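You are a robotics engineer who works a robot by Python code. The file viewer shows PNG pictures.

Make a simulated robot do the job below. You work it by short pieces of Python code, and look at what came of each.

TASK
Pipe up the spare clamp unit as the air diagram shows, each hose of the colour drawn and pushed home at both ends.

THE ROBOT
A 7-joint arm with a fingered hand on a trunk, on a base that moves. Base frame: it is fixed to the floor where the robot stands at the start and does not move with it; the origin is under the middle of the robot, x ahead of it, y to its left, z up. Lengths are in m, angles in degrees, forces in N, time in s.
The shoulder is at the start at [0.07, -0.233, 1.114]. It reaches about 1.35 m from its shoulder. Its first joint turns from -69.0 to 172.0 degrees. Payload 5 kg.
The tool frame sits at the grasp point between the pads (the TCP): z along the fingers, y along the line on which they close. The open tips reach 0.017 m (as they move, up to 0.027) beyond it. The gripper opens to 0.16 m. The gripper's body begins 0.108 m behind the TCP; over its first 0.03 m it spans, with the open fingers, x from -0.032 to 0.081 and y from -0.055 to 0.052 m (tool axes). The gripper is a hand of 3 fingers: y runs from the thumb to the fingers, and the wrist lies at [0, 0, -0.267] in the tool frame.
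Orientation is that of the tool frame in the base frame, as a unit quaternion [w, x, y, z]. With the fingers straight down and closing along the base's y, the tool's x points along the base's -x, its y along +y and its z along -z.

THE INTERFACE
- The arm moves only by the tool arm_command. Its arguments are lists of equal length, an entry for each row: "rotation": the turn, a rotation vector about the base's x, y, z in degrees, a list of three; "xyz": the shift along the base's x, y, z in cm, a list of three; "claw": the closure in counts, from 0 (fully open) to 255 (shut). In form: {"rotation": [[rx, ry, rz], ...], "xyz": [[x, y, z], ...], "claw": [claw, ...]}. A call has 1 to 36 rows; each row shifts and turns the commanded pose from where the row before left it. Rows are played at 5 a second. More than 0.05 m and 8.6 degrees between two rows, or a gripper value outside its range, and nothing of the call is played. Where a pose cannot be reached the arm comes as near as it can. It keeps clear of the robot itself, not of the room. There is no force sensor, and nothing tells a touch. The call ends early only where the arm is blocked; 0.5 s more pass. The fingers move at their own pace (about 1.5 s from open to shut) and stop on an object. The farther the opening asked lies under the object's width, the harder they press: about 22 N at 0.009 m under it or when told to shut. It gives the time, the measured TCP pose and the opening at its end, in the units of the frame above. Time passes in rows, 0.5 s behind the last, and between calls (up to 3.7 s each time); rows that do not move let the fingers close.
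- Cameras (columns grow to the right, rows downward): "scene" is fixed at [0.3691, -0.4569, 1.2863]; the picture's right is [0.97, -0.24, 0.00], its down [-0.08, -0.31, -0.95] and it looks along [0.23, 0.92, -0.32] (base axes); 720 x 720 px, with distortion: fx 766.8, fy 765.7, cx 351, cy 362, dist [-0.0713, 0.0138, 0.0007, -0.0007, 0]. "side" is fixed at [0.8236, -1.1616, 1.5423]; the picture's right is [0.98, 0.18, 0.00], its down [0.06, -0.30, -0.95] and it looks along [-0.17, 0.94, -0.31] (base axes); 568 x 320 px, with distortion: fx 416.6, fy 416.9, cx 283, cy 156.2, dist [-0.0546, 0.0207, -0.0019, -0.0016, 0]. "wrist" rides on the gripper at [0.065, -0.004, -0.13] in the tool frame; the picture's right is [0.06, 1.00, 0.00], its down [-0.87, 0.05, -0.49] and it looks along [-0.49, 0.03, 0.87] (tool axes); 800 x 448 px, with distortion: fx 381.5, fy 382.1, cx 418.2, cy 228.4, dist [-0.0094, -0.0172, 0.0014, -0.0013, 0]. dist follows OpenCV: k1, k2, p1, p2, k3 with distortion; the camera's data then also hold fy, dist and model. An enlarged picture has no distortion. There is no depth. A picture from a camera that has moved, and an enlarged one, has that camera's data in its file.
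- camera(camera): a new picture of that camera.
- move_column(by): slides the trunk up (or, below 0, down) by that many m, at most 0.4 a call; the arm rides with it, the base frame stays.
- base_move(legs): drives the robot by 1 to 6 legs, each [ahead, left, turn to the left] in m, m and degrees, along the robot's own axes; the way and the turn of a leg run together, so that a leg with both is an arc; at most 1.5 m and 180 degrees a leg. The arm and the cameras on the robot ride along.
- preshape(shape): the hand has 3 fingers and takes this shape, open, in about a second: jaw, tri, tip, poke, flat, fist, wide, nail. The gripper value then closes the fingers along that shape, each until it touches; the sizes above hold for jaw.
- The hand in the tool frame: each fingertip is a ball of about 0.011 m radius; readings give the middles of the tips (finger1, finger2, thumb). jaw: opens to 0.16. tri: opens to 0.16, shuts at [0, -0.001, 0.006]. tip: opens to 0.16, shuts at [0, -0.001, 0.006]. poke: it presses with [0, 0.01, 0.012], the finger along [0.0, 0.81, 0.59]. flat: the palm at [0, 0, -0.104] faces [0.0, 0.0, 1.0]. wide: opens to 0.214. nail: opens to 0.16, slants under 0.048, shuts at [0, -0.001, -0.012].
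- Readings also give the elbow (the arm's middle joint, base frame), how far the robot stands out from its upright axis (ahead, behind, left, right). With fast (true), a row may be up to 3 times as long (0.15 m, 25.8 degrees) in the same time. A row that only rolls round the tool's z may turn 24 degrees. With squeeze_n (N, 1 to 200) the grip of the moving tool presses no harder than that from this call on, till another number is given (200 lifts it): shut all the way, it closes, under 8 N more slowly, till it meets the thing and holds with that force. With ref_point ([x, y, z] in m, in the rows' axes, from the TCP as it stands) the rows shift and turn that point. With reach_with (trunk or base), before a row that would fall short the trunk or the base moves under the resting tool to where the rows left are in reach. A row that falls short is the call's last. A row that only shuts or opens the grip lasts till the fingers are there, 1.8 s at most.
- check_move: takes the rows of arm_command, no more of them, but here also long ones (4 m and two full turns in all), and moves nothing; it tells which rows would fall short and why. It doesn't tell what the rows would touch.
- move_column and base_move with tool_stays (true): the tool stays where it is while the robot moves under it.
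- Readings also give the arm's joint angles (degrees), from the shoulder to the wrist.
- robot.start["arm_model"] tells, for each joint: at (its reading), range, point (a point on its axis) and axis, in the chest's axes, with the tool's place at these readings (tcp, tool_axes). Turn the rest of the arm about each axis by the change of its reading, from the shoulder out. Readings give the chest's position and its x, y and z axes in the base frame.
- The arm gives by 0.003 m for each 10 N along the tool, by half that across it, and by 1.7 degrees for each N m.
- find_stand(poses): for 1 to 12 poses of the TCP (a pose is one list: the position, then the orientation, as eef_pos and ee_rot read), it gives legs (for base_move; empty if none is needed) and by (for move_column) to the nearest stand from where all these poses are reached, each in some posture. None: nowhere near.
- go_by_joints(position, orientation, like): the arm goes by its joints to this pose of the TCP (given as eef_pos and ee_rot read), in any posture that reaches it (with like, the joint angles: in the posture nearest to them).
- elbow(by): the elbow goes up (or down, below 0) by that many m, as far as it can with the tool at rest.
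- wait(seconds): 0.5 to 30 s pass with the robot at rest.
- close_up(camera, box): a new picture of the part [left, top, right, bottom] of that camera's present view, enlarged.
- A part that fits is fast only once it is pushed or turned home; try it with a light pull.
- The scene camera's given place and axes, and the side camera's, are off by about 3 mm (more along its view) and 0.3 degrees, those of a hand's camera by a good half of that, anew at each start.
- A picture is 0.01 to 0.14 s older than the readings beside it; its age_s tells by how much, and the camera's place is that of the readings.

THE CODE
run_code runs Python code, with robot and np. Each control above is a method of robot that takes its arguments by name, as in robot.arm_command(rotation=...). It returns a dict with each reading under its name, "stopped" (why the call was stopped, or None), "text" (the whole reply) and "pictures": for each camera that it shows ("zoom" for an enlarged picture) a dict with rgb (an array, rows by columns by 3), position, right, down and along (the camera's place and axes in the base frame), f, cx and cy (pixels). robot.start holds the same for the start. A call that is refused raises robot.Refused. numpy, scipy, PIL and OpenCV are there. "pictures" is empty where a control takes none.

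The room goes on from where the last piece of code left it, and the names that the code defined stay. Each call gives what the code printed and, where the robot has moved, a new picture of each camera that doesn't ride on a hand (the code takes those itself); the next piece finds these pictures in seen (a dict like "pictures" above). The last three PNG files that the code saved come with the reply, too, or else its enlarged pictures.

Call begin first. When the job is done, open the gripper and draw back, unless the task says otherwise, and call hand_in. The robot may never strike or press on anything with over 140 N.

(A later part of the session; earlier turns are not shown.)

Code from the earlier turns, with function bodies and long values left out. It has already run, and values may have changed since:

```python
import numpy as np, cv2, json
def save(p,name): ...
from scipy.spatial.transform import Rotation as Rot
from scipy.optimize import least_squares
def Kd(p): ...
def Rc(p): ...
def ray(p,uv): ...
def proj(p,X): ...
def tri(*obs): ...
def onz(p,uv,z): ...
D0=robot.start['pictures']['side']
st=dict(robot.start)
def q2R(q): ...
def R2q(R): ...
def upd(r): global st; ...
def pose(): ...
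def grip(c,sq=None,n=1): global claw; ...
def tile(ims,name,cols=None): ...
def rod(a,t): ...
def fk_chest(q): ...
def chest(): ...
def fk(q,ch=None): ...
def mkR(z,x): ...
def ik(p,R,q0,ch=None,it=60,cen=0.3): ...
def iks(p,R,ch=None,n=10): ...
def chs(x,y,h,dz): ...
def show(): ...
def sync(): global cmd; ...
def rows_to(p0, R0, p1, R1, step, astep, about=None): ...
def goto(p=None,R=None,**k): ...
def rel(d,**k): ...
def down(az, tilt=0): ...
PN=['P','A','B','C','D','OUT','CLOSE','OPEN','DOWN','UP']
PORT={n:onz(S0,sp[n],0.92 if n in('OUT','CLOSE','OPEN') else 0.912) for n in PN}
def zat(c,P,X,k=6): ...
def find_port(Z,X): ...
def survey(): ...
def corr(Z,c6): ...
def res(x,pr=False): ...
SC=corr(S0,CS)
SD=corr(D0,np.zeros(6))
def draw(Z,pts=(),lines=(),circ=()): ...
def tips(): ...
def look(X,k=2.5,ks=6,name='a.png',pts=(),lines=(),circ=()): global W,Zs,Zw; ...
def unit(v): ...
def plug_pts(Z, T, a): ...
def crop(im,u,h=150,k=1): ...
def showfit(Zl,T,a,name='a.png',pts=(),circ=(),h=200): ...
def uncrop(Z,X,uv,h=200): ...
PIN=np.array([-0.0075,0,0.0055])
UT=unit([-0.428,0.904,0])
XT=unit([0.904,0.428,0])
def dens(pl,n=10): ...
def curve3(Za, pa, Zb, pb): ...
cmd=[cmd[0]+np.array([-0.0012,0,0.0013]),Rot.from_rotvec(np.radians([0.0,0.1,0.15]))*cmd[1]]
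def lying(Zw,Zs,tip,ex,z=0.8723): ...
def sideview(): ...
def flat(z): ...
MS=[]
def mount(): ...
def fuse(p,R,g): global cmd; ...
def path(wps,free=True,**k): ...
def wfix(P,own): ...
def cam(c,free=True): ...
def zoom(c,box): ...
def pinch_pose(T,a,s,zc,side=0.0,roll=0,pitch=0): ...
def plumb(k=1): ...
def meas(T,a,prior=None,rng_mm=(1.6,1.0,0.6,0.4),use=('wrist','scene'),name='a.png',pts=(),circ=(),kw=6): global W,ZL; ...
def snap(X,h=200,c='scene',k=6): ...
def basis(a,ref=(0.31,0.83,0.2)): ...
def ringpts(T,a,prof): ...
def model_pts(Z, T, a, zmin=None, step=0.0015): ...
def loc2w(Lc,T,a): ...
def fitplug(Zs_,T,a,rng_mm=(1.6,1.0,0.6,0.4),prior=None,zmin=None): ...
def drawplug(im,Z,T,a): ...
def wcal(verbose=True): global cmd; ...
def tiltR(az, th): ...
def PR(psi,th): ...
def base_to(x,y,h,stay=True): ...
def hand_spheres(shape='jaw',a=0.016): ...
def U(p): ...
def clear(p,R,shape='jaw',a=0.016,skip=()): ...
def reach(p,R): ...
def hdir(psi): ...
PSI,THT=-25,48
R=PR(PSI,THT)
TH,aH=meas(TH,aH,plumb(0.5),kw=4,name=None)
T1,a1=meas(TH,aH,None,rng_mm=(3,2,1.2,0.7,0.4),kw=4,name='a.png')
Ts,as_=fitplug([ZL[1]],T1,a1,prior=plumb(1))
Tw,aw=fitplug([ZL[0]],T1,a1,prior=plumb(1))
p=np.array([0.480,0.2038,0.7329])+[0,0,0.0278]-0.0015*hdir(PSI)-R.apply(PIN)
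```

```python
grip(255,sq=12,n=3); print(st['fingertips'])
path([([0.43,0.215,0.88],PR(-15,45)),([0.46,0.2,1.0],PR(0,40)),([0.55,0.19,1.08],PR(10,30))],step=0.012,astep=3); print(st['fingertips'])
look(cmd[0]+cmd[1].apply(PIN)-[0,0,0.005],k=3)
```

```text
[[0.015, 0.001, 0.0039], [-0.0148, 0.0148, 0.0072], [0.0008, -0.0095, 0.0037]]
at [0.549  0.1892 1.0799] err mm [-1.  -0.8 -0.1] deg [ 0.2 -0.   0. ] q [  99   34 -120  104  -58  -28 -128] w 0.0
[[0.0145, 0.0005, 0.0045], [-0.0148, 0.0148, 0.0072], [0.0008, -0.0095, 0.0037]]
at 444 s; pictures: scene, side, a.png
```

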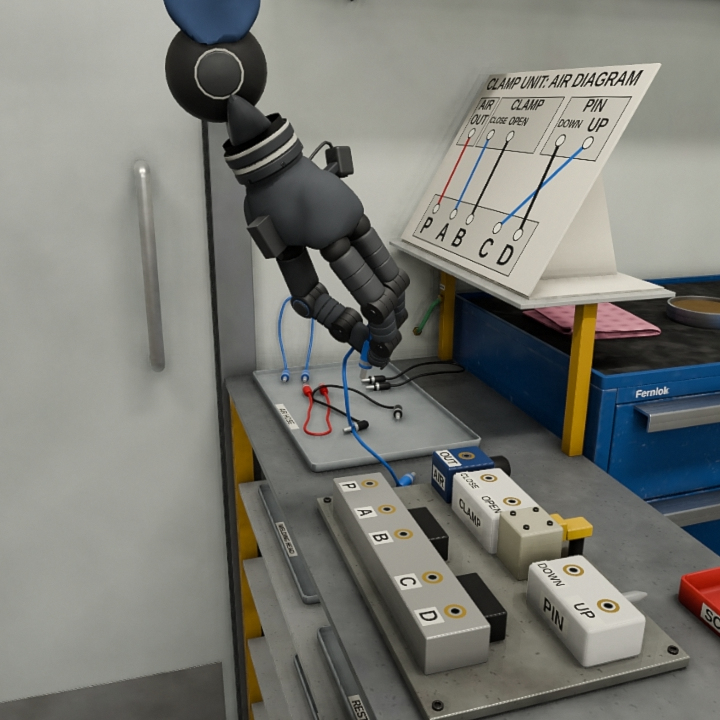

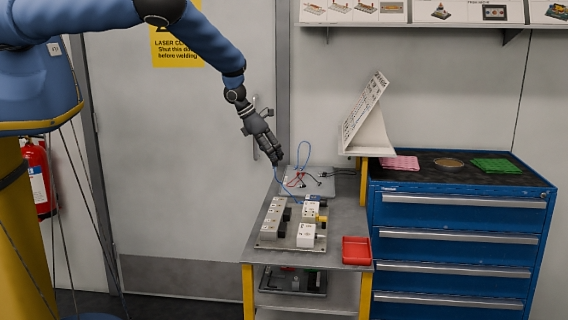

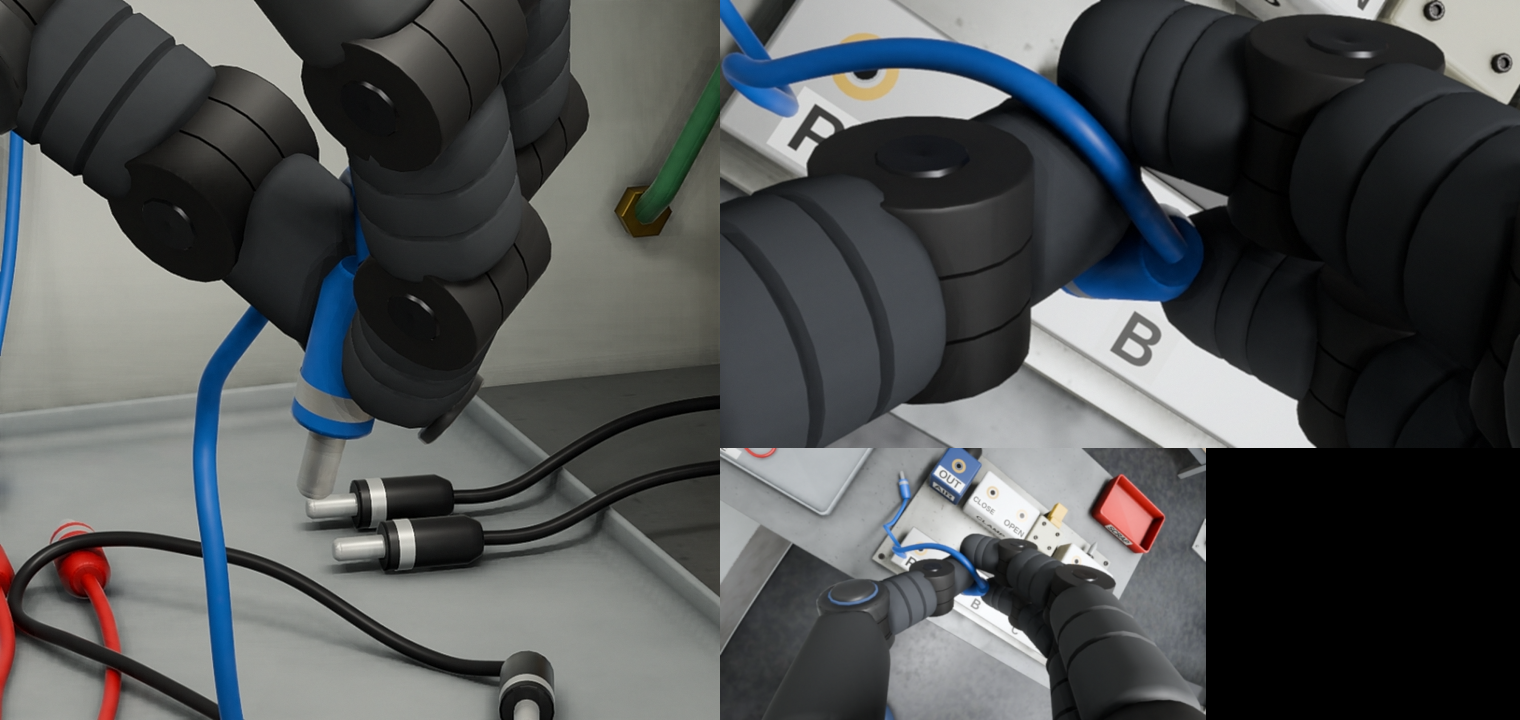

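```python
def toTool(Z,ps=None):
    p,R=ps or cmd; Z=dict(Z); Ri=R.inv()
    Z['position']=Ri.apply(Z['position']-p)
    for k in('right','down','along'): Z[k]=Ri.apply(Z[k])
    return Z
def occ_tool():
    S=[]
    f1,f2,th=[np.array(t) for t in st['fingertips']]
    for t,j,k in[(f1,f1+[0,0.021,-0.018],np.array([0.015,0.045+f1[1]*0.55,-0.046])),(f2,f2+[0,0.021,-0.018],np.array([-0.015,0.045+f2[1]*0.55,-0.046])),(th,th+[0,-0.014,-0.0215],np.array([0,-0.045+th[1]*0.6,-0.047]))]:
        for w in(0,0.33,0.66): S.append((t*(1-w)+j*w,0.012+0.003*w))
        for w in(0,0.25,0.5,0.75,1): S.append((j*(1-w)+k*w,0.0165))
    return np.array([s[0] for s in S]),np.array([s[1] for s in S])
_mp=model_pts
def model_pts(Z,T,a,zmin=None,step=0.0015):
    Lc,n=_mp(Z,T,a,zmin,step)
    if 'occ' in Z:
        C,r=Z['occ']; X=loc2w(Lc,T,a); d=Z['position']-X; d/=np.linalg.norm(d,axis=1)[:,None]
        v=C[None]-X[:,None]; al=(v*d[:,None]).sum(-1); pe=np.linalg.norm(v-al[...,None]*d[:,None],axis=-1)
        ok=~((pe<r[None])&(al>-0.004)).any(1)
        if ok.sum()>=3: Lc,n=Lc[ok],n[ok]
        else: Lc,n=Lc[:1],n[:1]
    return Lc,n
def tview(c,Xt,k=6):
    X=cmd[0]+cmd[1].apply(Xt); W=cam('wrist')
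    Z=toTool(zat(c,SC if c=='scene' else W if c=='wrist' else SD,X,k)); Z['occ']=occ_tool(); return Z
V=[]
V.append(tview('scene',PIN)); VW=tview('wrist',PIN,4)
for psi,th in[(45,30),(-25,30)]:
    goto(None,PR(psi,th),astep=3); wcal(); V.append(tview('scene',PIN))
tile([draw(v,pts=[PIN])[160:620,130:590] for v in V],'a.png')
```

```text
at [0.5488 0.1895 1.0797] err mm [-0.7 -0.2 -0.5] deg [ 0.1 -0.4 -0. ] q [ 102   41 -126  105  -36  -16 -172] w 0.0
wcal ['D', 'OUT'] shift [ 0.6 -0.1  1.5] res 0.1
at [0.5487 0.1893 1.0795] err mm [-1.  -0.6 -2.3] deg [-0.2  0.4  0.3] q [ 100   22 -122   95  -76  -20  -86] w 0.0
wcal ['OUT', 'CLOSE', 'OPEN', 'DOWN', 'UP'] shift [-0.2 -0.9  0.1] res 0.8
at 456 s; pictures: scene, side, a.png
```

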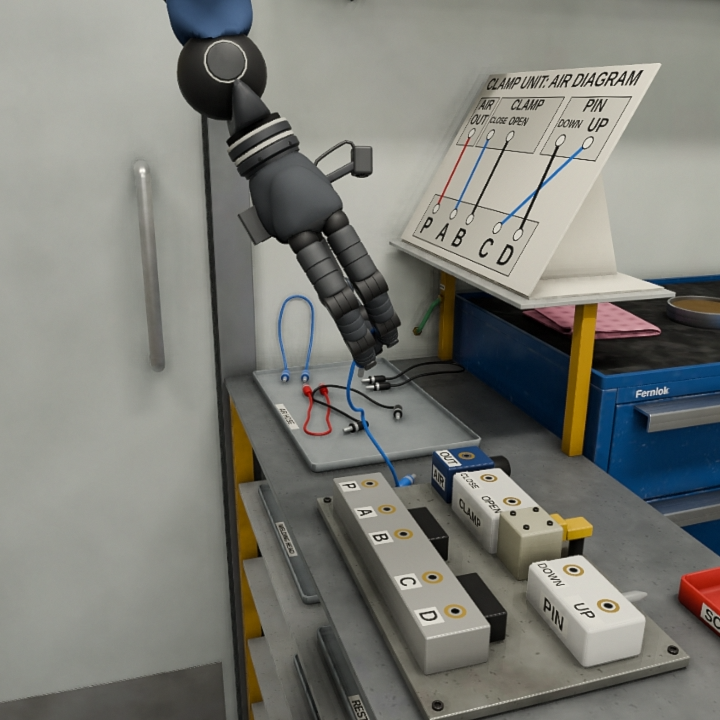

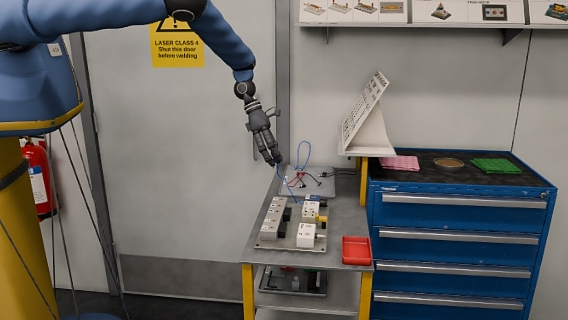

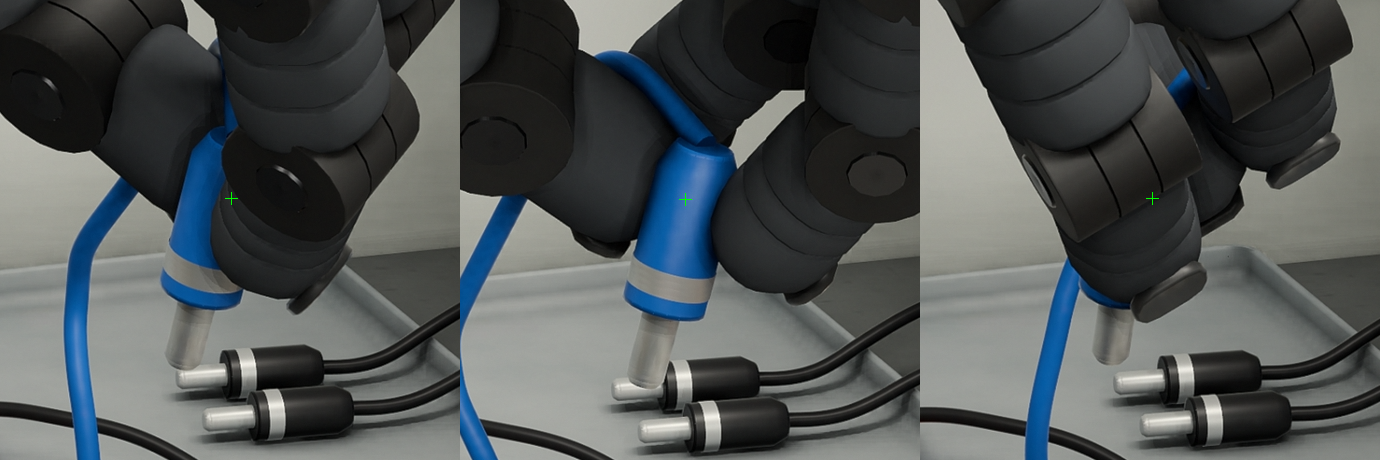

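```python
o=np.array([130,160])
Tt,e=tri((V[0],o+[184,364]),(V[1],o+[186,383]),(V[2],o+[191,359])); print(Tt,e)
Bt,e=tri((V[0],o+[207,268]),(V[1],o+[214,274])); print(Bt,e)
Tt,at=fitplug(V,Tt,Bt-Tt,rng_mm=(1.5,1,0.7,0.4)); print(Tt,at)
def Pco(v): return np.array([v@XT,v@UT,v[2]])
print('axis f,u,z',Pco(at),'pinch s',(PIN-Tt)@at,'offset',Pco(Tt+at*((PIN-Tt)@at)-PIN))
showfit(V+[VW],Tt,at,h=190)
def insR(psi):
    # hand orientation with the held plug upright and the fingers pointing toward azimuth psi
    zh=np.array([0,0,1.])-at*at[2]; zh=unit(zh); A=np.array([zh,np.cross(at,zh),at]).T
    h=hdir(psi); B=np.array([h,np.cross([0,0,1.],h),[0,0,1.]]).T
    return Rot.from_matrix(B@A.T)
for psi in(-20,0,20,40):
    R=insR(psi); p=PORT['UP']-[0,0,0.013]-R.apply(Tt); print(psi,np.degrees(np.arccos(-R.apply([0,0,1])[2])),{k:float(v) for k,v in clear(p,R,a=0.014).items()},reach(p+[0,0,0.02],R))
```

```text
[-0.0238 -0.011   0.0261] [0.0006 0.0006 0.0001]
[-0.0157 -0.0034  0.0127] [0. 0.]
[-0.024  -0.0112  0.0258] [ 0.4767  0.4376 -0.7624]
axis f,u,z [ 0.6181  0.1915 -0.7624] pinch s 0.02822046920500309 offset [-0.0022  0.0023 -0.0012]
-20 40.32190453294376 {'pin': 1.7, 'head': 19.9, 'plate': 43.2} True
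0 40.321904532943755 {'pin': 1.7, 'head': 38.8, 'manifold': 40.0} True
20 40.3219045329438 {'pin': 1.7, 'manifold': 30.5, 'plate': 43.2} False
40 40.3219045329438 {'pin': 1.7, 'manifold': 27.4, 'plate': 43.2} False
at 456 s; pictures: scene, side, a.png
```

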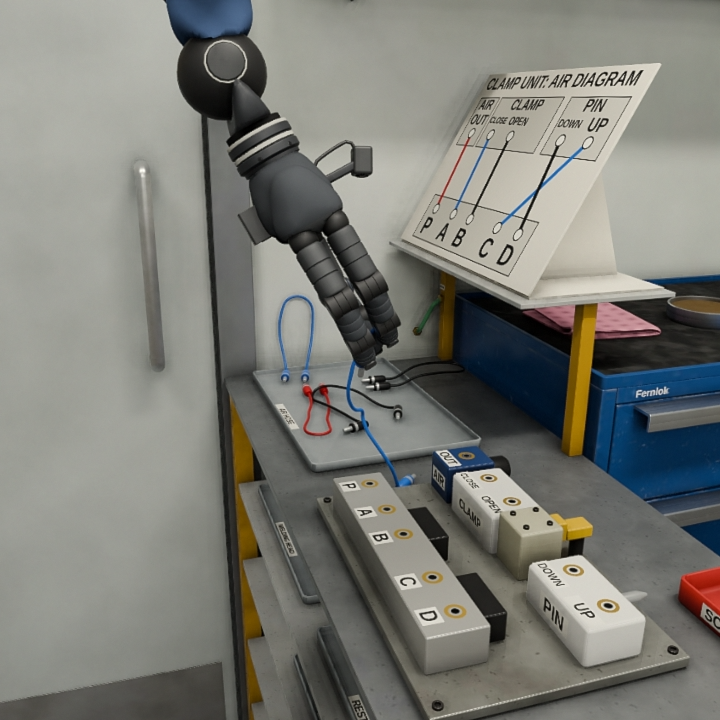

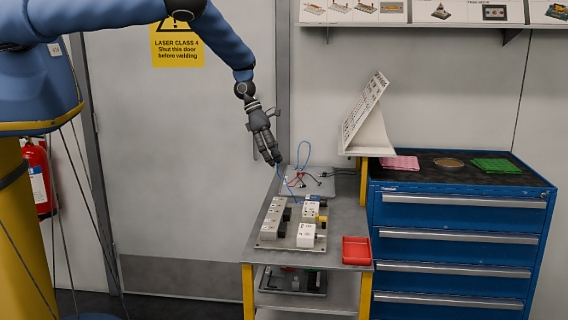

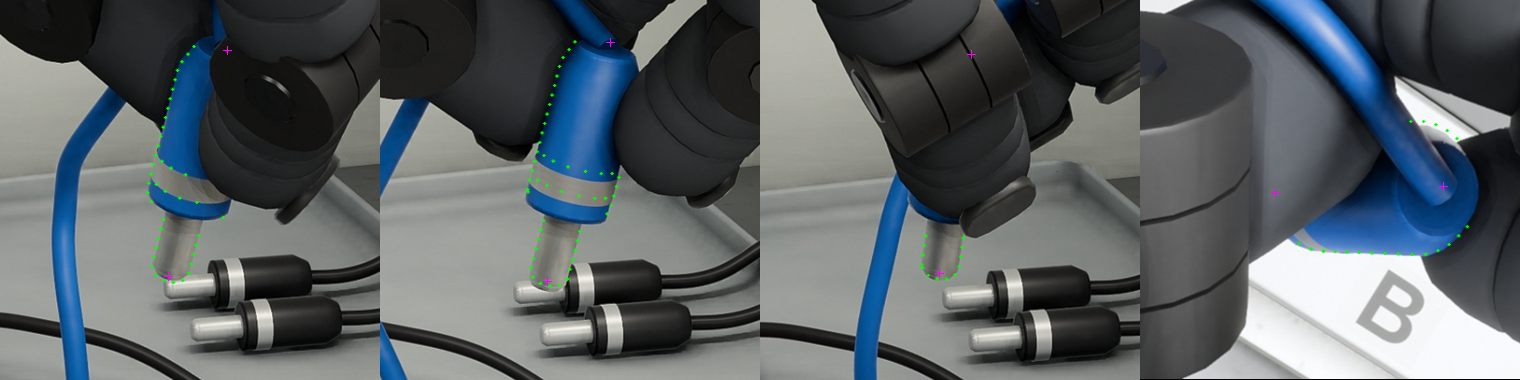

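```python
def tip_to(X,R=None,**k):
    R=cmd[1] if R is None else R
    return goto(np.array(X,float)-R.apply(Tt),R,about=Tt,**k)
def tipw(): return cmd[0]+cmd[1].apply(Tt)
R=insR(-5)
tip_to([0.57,0.2,1.21],PR(-10,30),step=0.012,astep=3)
tip_to([0.455,0.03,1.21],PR(-10,35),step=0.008,astep=3); upd(robot.wait(seconds=2))
a_=zoom('side',[170,130,330,290])
tip_to([0.455,0.03,1.08],R,step=0.008,astep=3); upd(robot.wait(seconds=1))
b_=zoom('side',[170,160,330,320])
tile([a_,b_],'a.png'); print(st['fingertips'])
```

```text
at [0.5802 0.2008 1.2476] err mm [0.3 2.4 2. ] deg [ 0.1 -0.2 -0.1] q [ 114   26 -121  100  -73  -12 -104] w 0.0
at [0.4641 0.0274 1.2473] err mm [ 2.3 -1.5  1. ] deg [ 0.4  0.2 -0.1] q [ 121   42 -126  127  -78  -24  -93] w 0.0
at [0.4602 0.0371 1.1153] err mm [ 1.9 -0.6 -0.7] deg [0.5 0.3 0.1] q [ 109   38 -133  126  -70  -44 -111] w 0.0
[[0.0145, 0.0005, 0.0045], [-0.0148, 0.0148, 0.0072], [0.0008, -0.0095, 0.0037]]
at 472 s; pictures: scene, side, a.png
```

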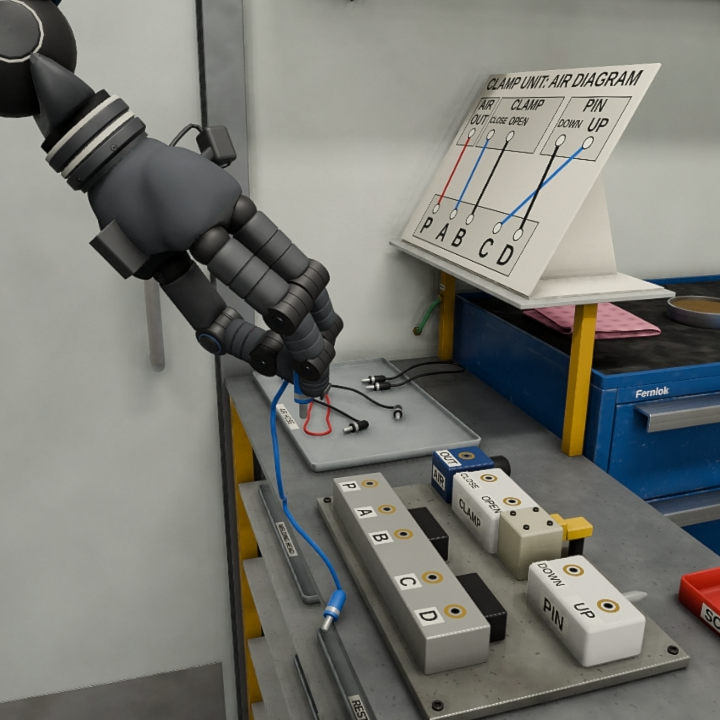

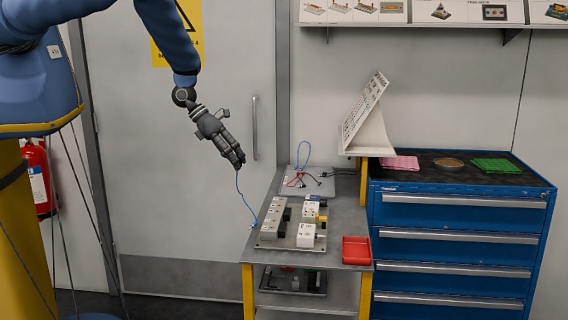

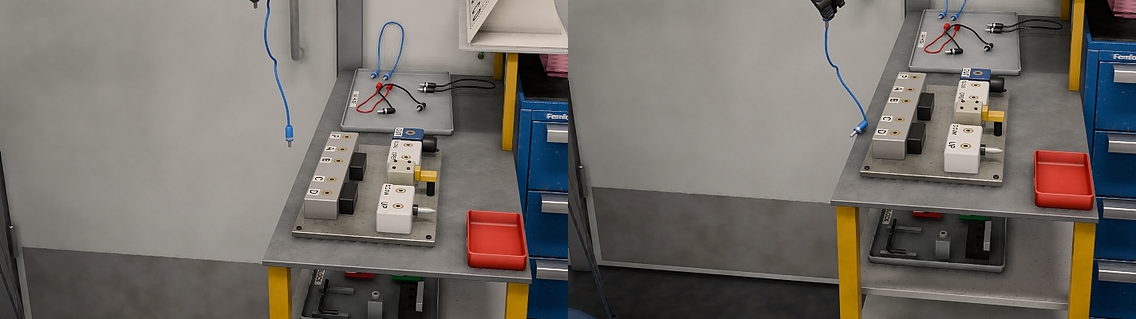

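```python
tip_to([0.45,0.02,1.16],step=0.01)
tip_to([0.41,0.0,1.16],step=0.006); upd(robot.wait(seconds=2))
tip_to([0.41,0.0,1.03],step=0.008); upd(robot.wait(seconds=1))
a_=zoom('side',[170,160,330,320])
tile([a_],'a.png'); print(st['elbow'])
```

```text
at [0.4558 0.0272 1.1945] err mm [ 2.5 -0.4 -1.5] deg [0.4 0.2 0.1] q [ 117   41 -131  130  -74  -37 -110] w 0.0
at [0.4127 0.0079 1.1963] err mm [-0.6  0.4  0.3] deg [0.2 0.1 0. ] q [ 118   41 -132  136  -77  -38 -104] w 0.0
at [0.4121 0.0079 1.0645] err mm [-1.3  0.5 -1.5] deg [0.1 0.1 0. ] q [ 104   38 -136  130  -71  -51 -105] w 0.0
[0.3416, -0.2776, 1.612]
at 487 s; pictures: scene, side, a.png
```

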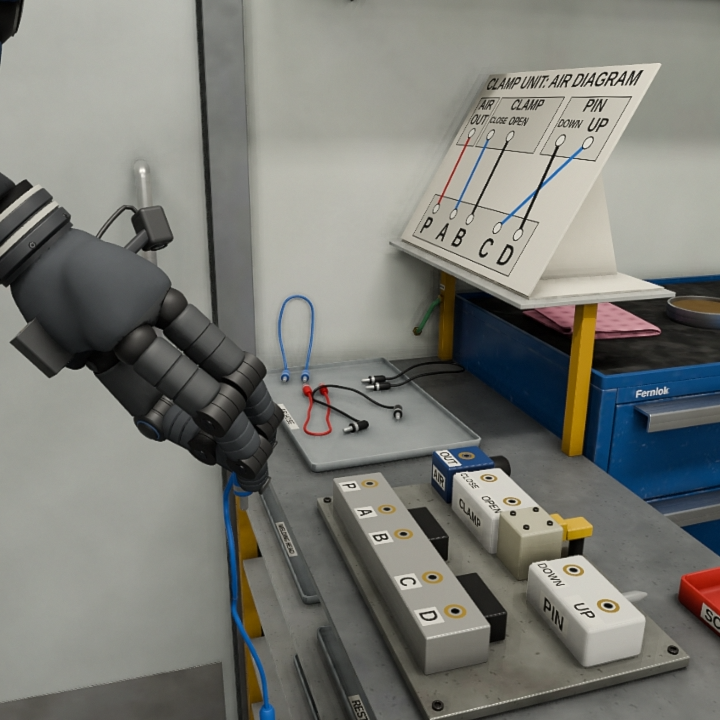

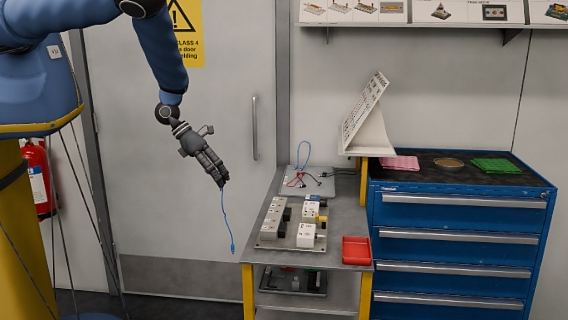

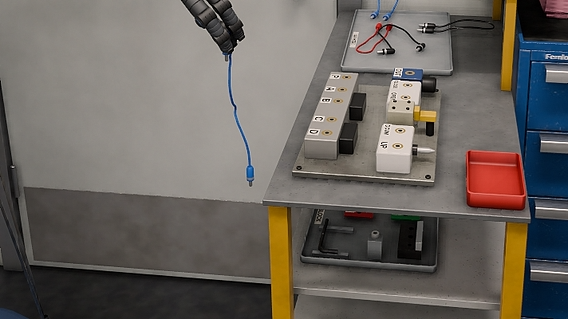

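```python
for X in ([0.48,0.0,0.97],[0.56,-0.005,0.945],[0.66,-0.015,0.93]):
    tip_to(X,step=0.008,verbose=False)
P=PORT['UP']
tip_to(P+[0,0,0.006],step=0.005); wcal(); tip_to(P+[0,0,0.005],step=0.003,free=False)
def inlook(P,name='a.png'):
    global VS,VW
    W=cam('wrist',free=False); Zs=zat('scene',SC,P+[0,0,0.015],6); Zw=zat('wrist',W,P+[0,0,0.015],2.5); Zd=zat('side',SD,P+[0,0,0.015],6)
    T,a=tipw(),cmd[1].apply(at)
    ims=[drawplug(draw(Z,pts=[P]),Z,T,a) for Z in(Zs,Zw,Zd)]
    tile([crop(ims[0],proj(Zs,P+[0,0,0.012]),220),crop(ims[1],proj(Zw,P+[0,0,0.012]),220),cv2.resize(crop(Zd['rgb'],proj(Zd,P+[0,0,0.012]),110),None,fx=2,fy=2,interpolation=cv2.INTER_CUBIC)],name)
    return Zs,Zw,Zd
Zs,Zw,Zd=inlook(P)
```

```text
at [ 0.6915 -0.0077  0.9543] err mm [-0.4  0.6 -0.1] deg [-0.  -0.1 -0. ] q [  89   44 -124   90  -39  -39 -157] w 0.0
wcal ['DOWN'] shift [-0.4 -0.3 -0.1] res 0.0
at [ 0.6906 -0.0089  0.9524] err mm [-1.3 -0.6 -1. ] deg [-0.  -0.   0.1] q [  89   44 -124   90  -39  -39 -157] w 0.0
at 500 s; pictures: scene, side, a.png
```

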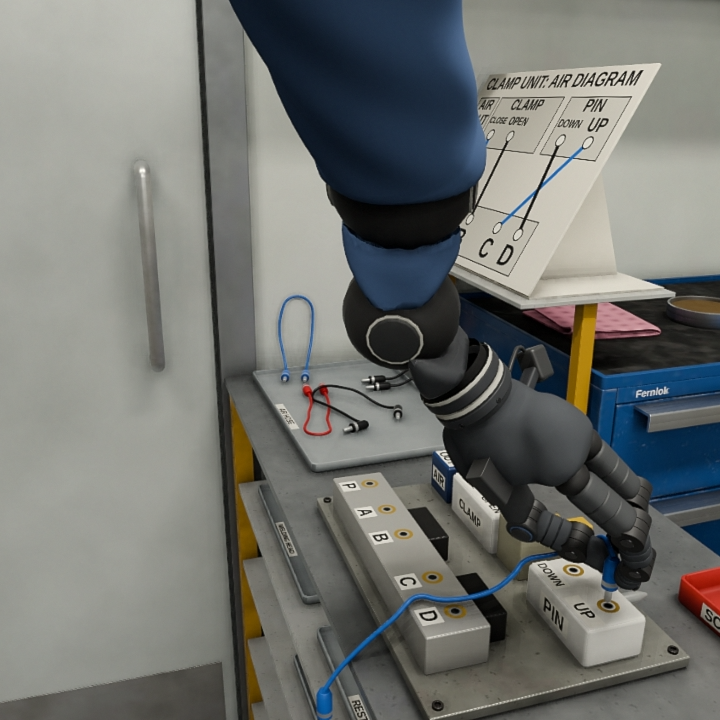

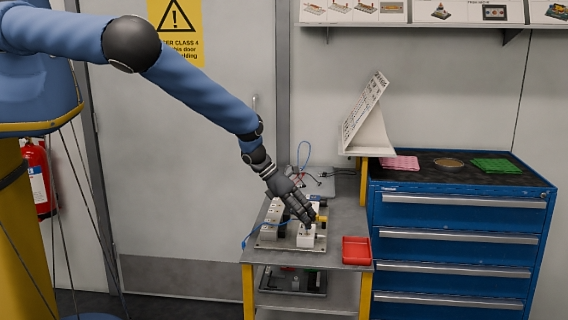

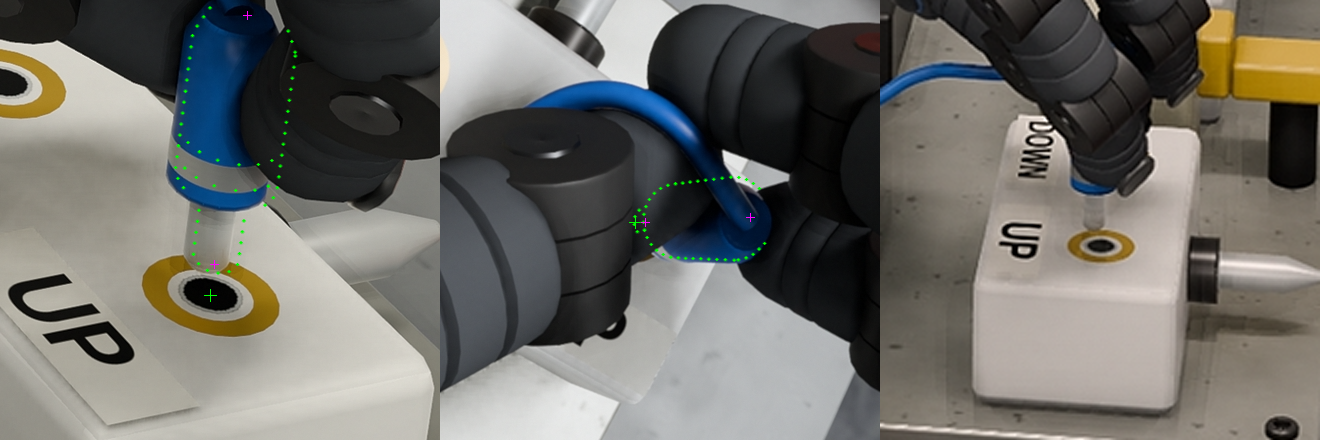

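```python
ob=[]
for n in PN:
    Z=zat('side',SD,PORT[n]); im=Z['rgb'].astype(float); u=proj(Z,PORT[n])
    yel=np.clip((im[...,0]-im[...,2])-35,0,None)*(im[...,0]>im[...,1])
    m=(yel>15).astype(np.uint8); cs,hi=cv2.findContours(cv2.resize(m,None,fx=1,fy=1),cv2.RETR_CCOMP,cv2.CHAIN_APPROX_NONE)
    for c,h in zip(cs,hi[0] if hi is not None else []):
        if h[3]>=0 and len(c)>20:
            e=cv2.fitEllipse(c); eo=cv2.fitEllipse(cs[h[3]])
            if np.linalg.norm(np.array(eo[0])-u)<20 and np.linalg.norm(np.array(e[0])-eo[0])<1.2: ob.append((n,Z,(np.array(e[0])+eo[0])/2)); print(n,np.round(ob[-1][2]-u,1))
def f(x): return np.concatenate([(proj(corr(Z,x/1000),PORT[n])-uv)/0.4 for n,Z,uv in ob]+[x[:3]/4,x[3:]/5])
s=least_squares(f,np.zeros(6),loss='soft_l1'); CD=s.x/1000; print(s.x,np.abs(s.fun[:-6]).max())
_z2=zoom
def zoom(c,box):
    Z=_z2(c,box); return corr(Z,CD) if c=='side' else Z
SD=corr(D0,CD)
def occw():
    C,r=occ_tool(); return cmd[0]+cmd[1].apply(C),r
def held(P=None,name='a.png',use=('scene','side'),w=1.0,zmin=None,rng_mm=(2,1.2,0.7,0.4)):
    global ZL
    T0_,a0=tipw(),cmd[1].apply(at); ZL=[]
    for c in use:
        Z=zat(c,SC if c=='scene' else SD if c=='side' else cam('wrist',free=False),T0_+a0*0.012,6 if c!='wrist' else 3); Z['occ']=occw(); ZL.append(Z)
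    T,a=fitplug(ZL,T0_,a0,rng_mm=rng_mm,zmin=zmin,prior=lambda T,a:np.r_[np.tile((a-a0)*w,4),np.tile((T-T0_)*15,4)])
    ims=[]
    for Z in ZL:
        k=2 if Z['rgb'].shape[0]<400 else 1
        im=crop(drawplug(draw(Z,pts=[] if P is None else [P]),Z,T,a),proj(Z,T+a*0.012),190//k,k); ims.append(im)
    if name: tile(ims,name)
    print('tip-pred',np.round((T-T0_)*1000,1),'tip-port',None if P is None else np.round((T-P)*1000,1),'lean deg',np.round(np.degrees(a[:2]),1))
    return T,a
T,a=held(P)
```

```text
A [-2. -8.]
B [-1.9 -7.8]
C [-1.6 -7.6]
D [-1.6 -7.9]
OUT [-1.3 -9. ]
UP [-0.8 -8. ]
[-0.1223  0.7234  4.7423  3.1361 -1.153  -2.8713] 0.7345571746992619
tip-pred [-1.8 -0.5 -0.4] tip-port [-1.8 -0.5  4.6] lean deg [1.4 1.5]
at 500 s; pictures: a.png
```

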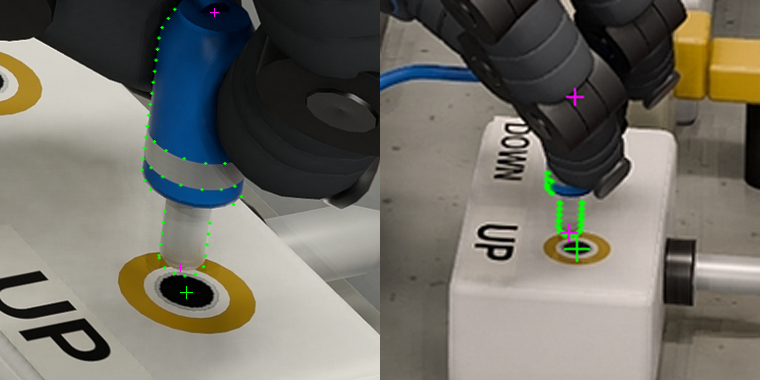

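```python
def adopt(T,a=None):
    global Tt,at
    Tt=cmd[1].inv().apply(T-cmd[0])
    if a is not None: at=cmd[1].inv().apply(a)
adopt(T)
tip_to(P+[0,0,0.0015],step=0.002,free=False); T,a=held(P,name='a.png'); adopt(T)
tip_to(P+[0,0,0.001],step=0.002,free=False,verbose=False)
tip_to(P-[0,0,0.004],step=0.002,free=False); print(st['fingertips'])
T,a=held(P,name='b.png',zmin=P[2]+0.001,rng_mm=(3,2,1.2,0.7,0.4))
```

```text
at [ 0.6941 -0.0073  0.9493] err mm [ 0.3  0.5 -1. ] deg [-0.  -0.   0.1] q [  88   44 -124   89  -38  -39 -157] w 0.0
tip-pred [0.7 0.7 1.2] tip-port [0.7 0.7 2.7] lean deg [ 0.5 -0.2]
at [ 0.6938 -0.0083  0.9442] err mm [0.8 0.2 0.6] deg [ 0.1 -0.   0. ] q [  88   43 -125   89  -38  -39 -157] w 0.0
[[0.0145, 0.0005, 0.0045], [-0.0148, 0.0148, 0.0072], [0.0008, -0.0095, 0.0037]]
tip-pred [ 0.1 -0.1  0.7] tip-port [ 0.1 -0.1 -3.3] lean deg [ 0.7 -1. ]
at 502 s; pictures: scene, side, a.png, b.png
```

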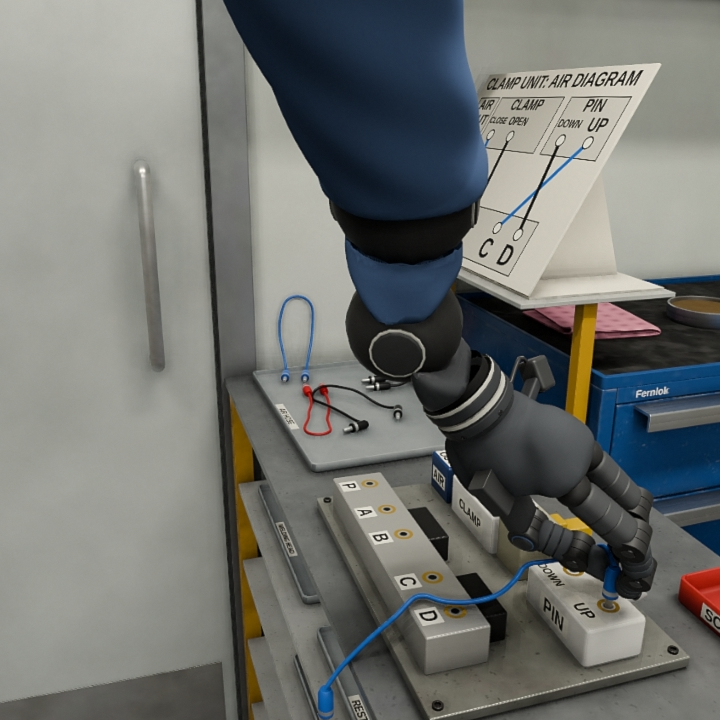

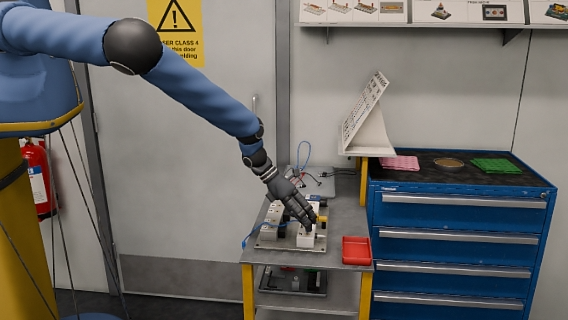

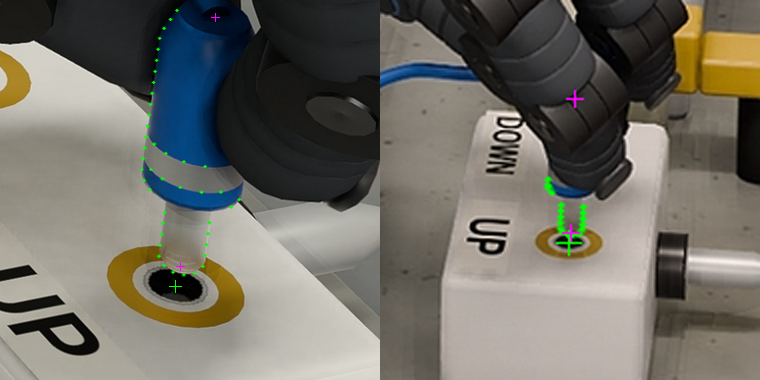

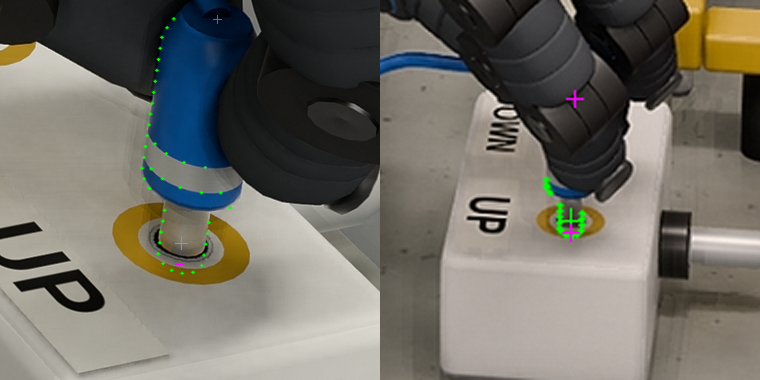

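```python
ims=[]
for d in (0.008,0.011,0.0135,0.0155):
    tip_to(P-[0,0,d],step=0.002,free=False); print(st['fingertips'])
    T,a=held(P,name=None,zmin=P[2]+0.001,rng_mm=(3,2,1.2,0.7,0.4))
    ims.append(crop(drawplug(ZL[0]['rgb'].copy(),ZL[0],T,a),proj(ZL[0],P+[0,0,0.01]),170))
tile(ims,'a.png')
```

```text
at [ 0.693  -0.0085  0.9408] err mm [-0.  -0.   1.2] deg [ 0.1 -0.   0. ] q [  88   43 -125   89  -37  -39 -158] w 0.0
[[0.0145, 0.0005, 0.0045], [-0.0148, 0.0148, 0.0072], [-0.0004, -0.009, 0.0043]]
tip-pred [-0.1 -0.1  0.7] tip-port [-0.1 -0.1 -7.3] lean deg [ 2.5 -0.8]
at [ 0.6931 -0.0075  0.939 ] err mm [0.1 1.  2.4] deg [ 0.  -0.2 -0. ] q [  87   43 -125   89  -37  -39 -158] w 0.0
[[0.0145, 0.0005, 0.0045], [-0.0148, 0.0148, 0.0072], [-0.0004, -0.009, 0.0043]]
Traceback (most recent call last):
  File "code83", line 5, in <module>
    T,a=held(P,name=None,zmin=P[2]+0.001,rng_mm=(3,2,1.2,0.7,0.4))
        ~~~~^^^^^^^^^^^^^^^^^^^^^^^^^^^^^^^^^^^^^^^^^^^^^^^^^^^^^^
  File "code81", line 24, in held
    T,a=fitplug(ZL,T0_,a0,rng_mm=rng_mm,zmin=zmin,prior=lambda T,a:np.r_[np.tile((a-a0)*w,4),np.tile((T-T0_)*15,4)])
        ~~~~~~~^^^^^^^^^^^^^^^^^^^^^^^^^^^^^^^^^^^^^^^^^^^^^^^^^^^^^^^^^^^^^^^^^^^^^^^^^^^^^^^^^^^^^^^^^^^^^^^^^^^^^
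  File "code47", line 48, in fitplug
    P=u[:,None,:]+k[None,:,None]*dn[:,None,:]
      ~^^^^^^^^^^
IndexError: too many indices for array: array is 1-dimensional, but 2 were indexed
at 504 s; pictures: scene, side, 851_zoom.png, 854_zoom.png, 855_zoom.png
```

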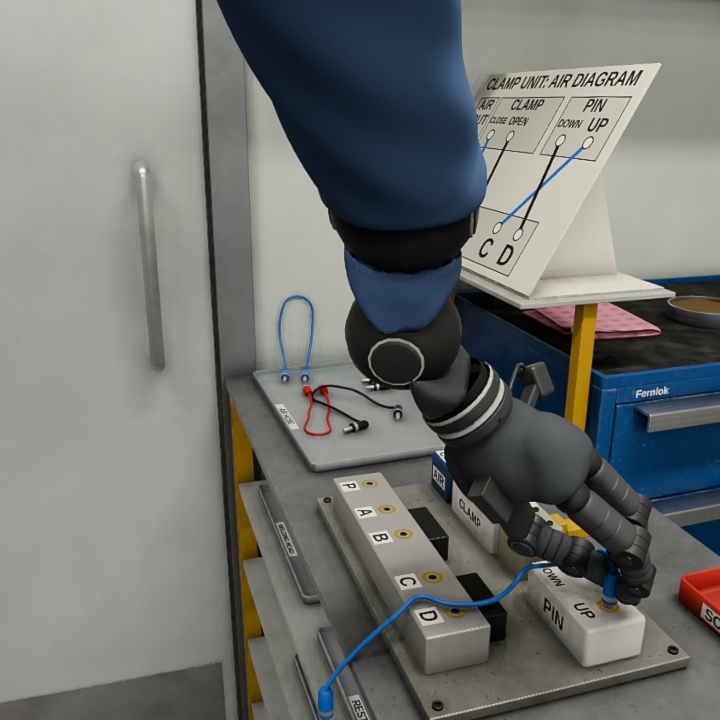

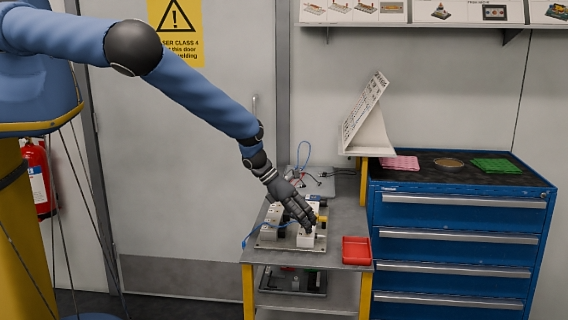

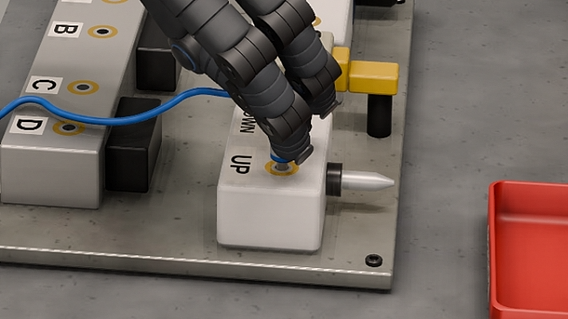

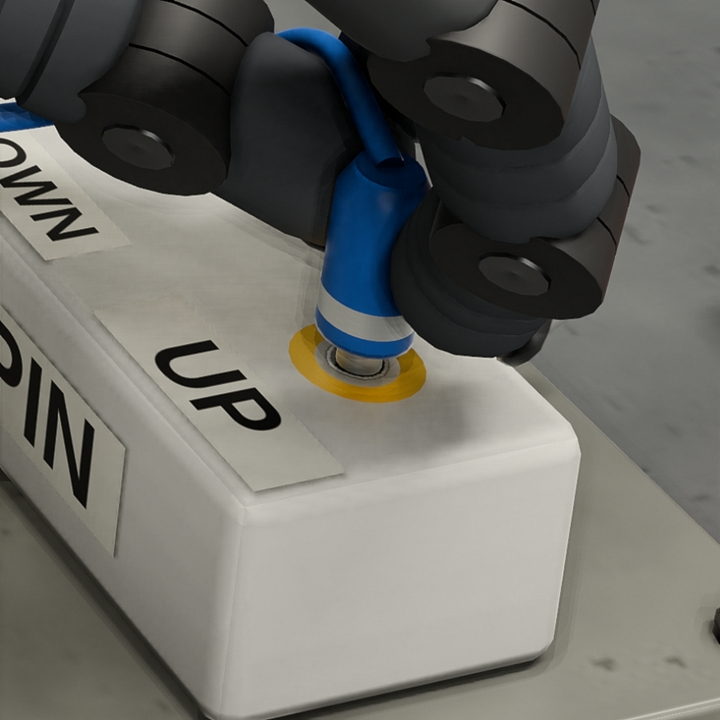

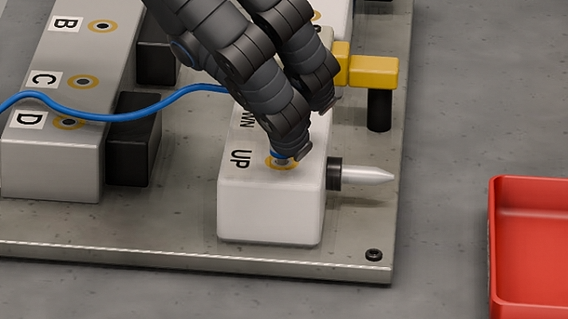

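```python
_proj=proj
def proj(p,X):
    u=_proj(p,X); return u[None] if (np.ndim(X)==2 and u.ndim==1) else u
def depth(P,d0,occ=True,h=150):
    Z=zat('scene',SC,P+[0,0,0.012],6)
    if occ: Z['occ']=occw()
    best=None
    T,a=fitplug([Z],P-[0,0,d0],np.array([0,0,1.]),rng_mm=(2.5,1.6,1,0.6,0.4),zmin=P[2]+0.0005,prior=lambda T,a:np.r_[np.tile((T+a*(P[2]-T[2])-P)[:2]*100,40),np.tile(a[:2]*1.0,6)])
    print('depth %.1f'%((P[2]-T[2])*1000),'lean',np.round(np.degrees(a[:2]),1))
    return P[2]-T[2],crop(drawplug(Z['rgb'].copy(),Z,T,a),proj(Z,P+[0,0,0.01]),h)
ims=[]; d,im=depth(P,0.009); ims.append(im)
grip(255,sq=22)
for dd in (0.0135,0.016,0.018):
    tip_to(P-[0,0,dd],step=0.002,free=False); print(st['fingertips'])
    d,im=depth(P,min(d+0.0015,0.013)); ims.append(im)
    if d>0.0126: break
tile(ims,'a.png')
```

```text
depth 8.4 lean [ 1.6 -0.6]
at [ 0.6935 -0.0074  0.9375] err mm [0.5 1.1 3.4] deg [-0.1 -0.2 -0. ] q [  87   43 -125   88  -37  -39 -158] w 0.0
[[0.0154, -0.001, 0.0029], [-0.0148, 0.0148, 0.0072], [-0.0004, -0.0085, 0.0037]]
depth 8.7 lean [ 2.3 -0.8]
at [ 0.6941 -0.0083  0.9377] err mm [1.1 0.2 6.1] deg [ 0.  -0.4 -0.1] q [  87   43 -125   88  -37  -39 -158] w 0.0
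[[0.0154, -0.001, 0.0029], [-0.0148, 0.0148, 0.0072], [-0.0004, -0.0085, 0.0037]]
depth 9.0 lean [ 2.3 -1.3]
at [ 0.6944 -0.0075  0.9355] err mm [1.4 1.  5.9] deg [ 0.  -0.4 -0.1] q [  87   43 -125   88  -37  -39 -158] w 0.0
[[0.0154, -0.001, 0.0029], [-0.0148, 0.016, 0.0083], [-0.0007, -0.0071, 0.0013]]
depth 9.6 lean [ 2.5 -1. ]
at 506 s; pictures: scene, side, a.png
```

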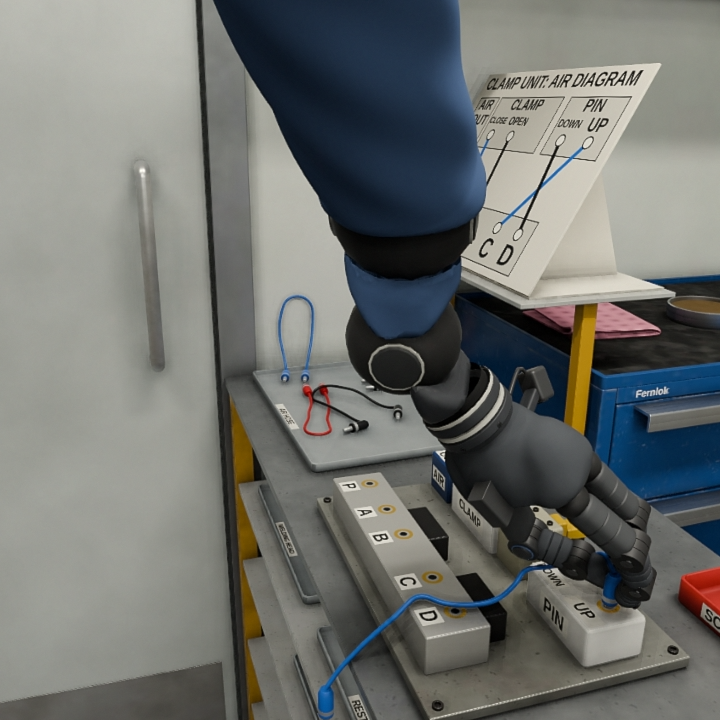

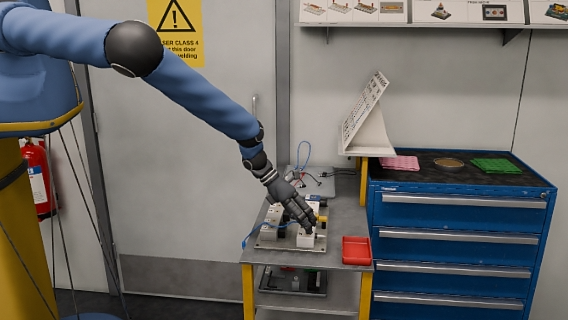

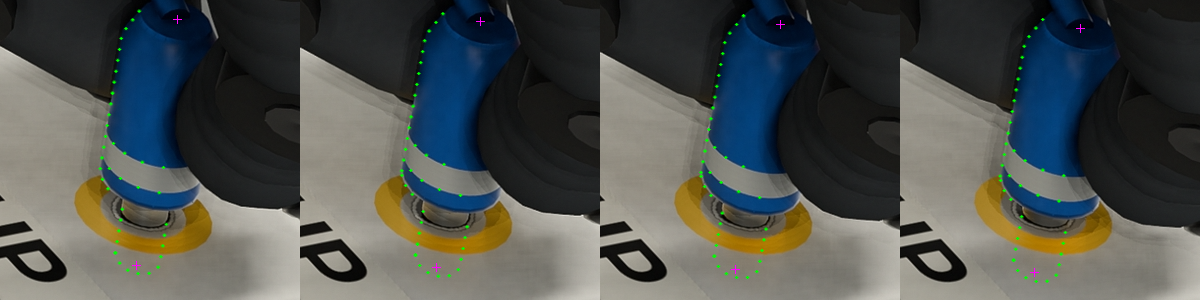

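```python
rel([0,0,0.0055],step=0.002,free=False)
grip(235); grip(205)
ims=[]; d,im=depth(P,0.0095); ims.append(im)
rel([-0.01,-0.002,0.02],step=0.005); rel([-0.03,0,0.04],step=0.01)
d,im=depth(P,0.0095,occ=False); ims.append(im)
tile(ims,'a.png')
```

```text
at [ 0.6944 -0.0083  0.9375] err mm [1.4 0.2 2.4] deg [ 0.  -0.2 -0. ] q [  87   43 -125   88  -37  -39 -158] w 0.0
depth 9.0 lean [-0.6  4.9]
at [ 0.682  -0.0109  0.9564] err mm [-1.  -0.4  1.3] deg [ 0.  -0.1 -0. ] q [  89   44 -124   91  -39  -40 -157] w 0.0329
at [ 0.6544 -0.0102  0.9946] err mm [ 1.7  0.4 -1. ] deg [ 0.1 -0.   0. ] q [  92   47 -123   98  -45  -42 -153] w 0.0307
depth 8.9 lean [-0.3  3.1]
at 513 s; pictures: scene, side, a.png
```

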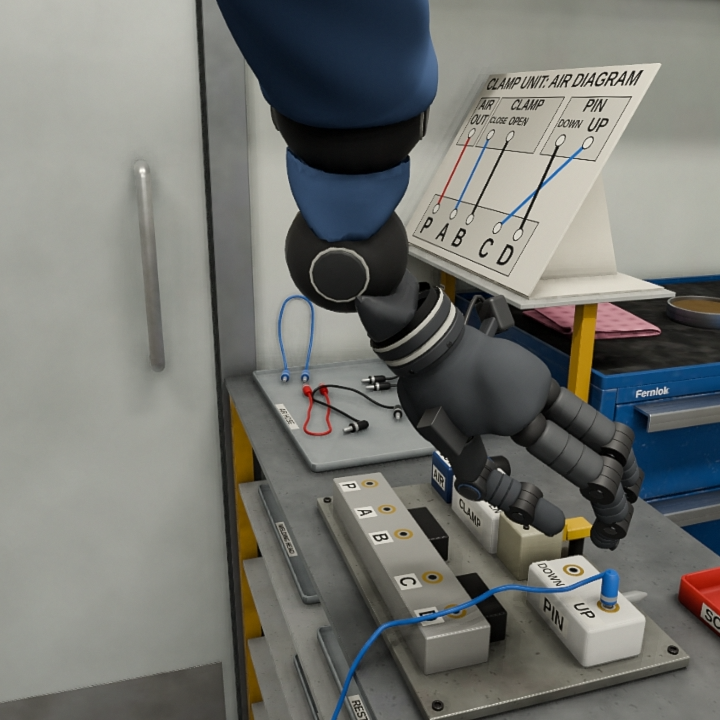

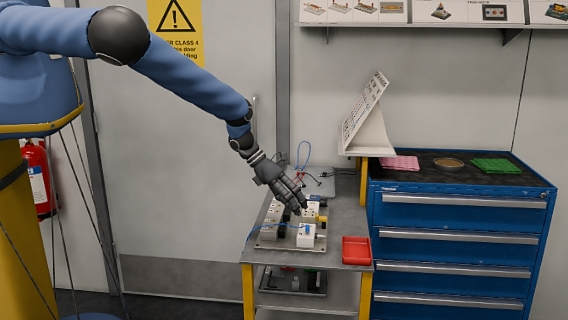

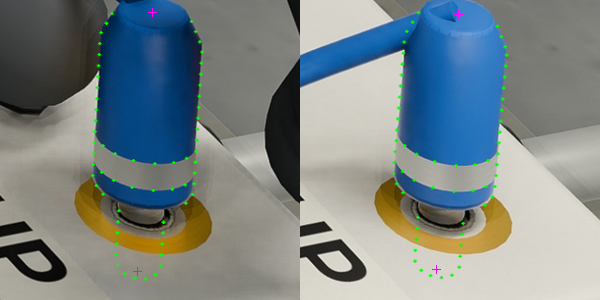

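```python
goto([0.67,-0.015,1.01],down(0),step=0.012); grip(255,sq=200); print(st['fingertips'])
TH_=np.array(st['fingertips'][2]); TH_[0]=0
def press_pose(P,ztop,R): return np.array([P[0],P[1],ztop+0.011])-R.apply(TH_)
R=down(0)
goto(press_pose(P,P[2]+0.0392-0.009+0.008,R),R,step=0.008); wcal()
goto(press_pose(P,P[2]+0.0392-0.009+0.004,R),R,step=0.004,free=False)
Zs=zat('scene',SC,P+[0,0,0.025],6); Zd=zat('side',SD,P+[0,0,0.025],6)
tile([crop(draw(Zs,circ=[(t,0.011) for t in tips()]),proj(Zs,P+[0,0,0.025]),220),crop(draw(Zd,circ=[(t,0.011) for t in tips()]),proj(Zd,P+[0,0,0.025]),110,2)],'a.png')
```

```text
at [ 0.6708 -0.0139  1.0105] err mm [0.8 1.1 0.5] deg [0.2 0.1 0.1] q [  89   40 -108   67  -72    6 -131] w 0.0307
[[0.015, 0.0063, 0.0054], [-0.0147, 0.0059, 0.0051], [0.0002, -0.0036, 0.0025]]
at [ 0.6896 -0.0212  0.9637] err mm [ 0.9 -1.8 -0.4] deg [0.3 0.2 0.1] q [  86   37 -109   60  -69    8 -135] w 0.0
wcal ['P', 'A', 'DOWN'] shift [-1.7 -0.5  0.6] res 1.1
at [ 0.6921 -0.0191  0.9581] err mm [ 3.4  0.3 -2. ] deg [-0.3 -0.2 -0.2] q [  85   36 -110   60  -68    7 -134] w 0.0
at 521 s; pictures: scene, side, a.png
```

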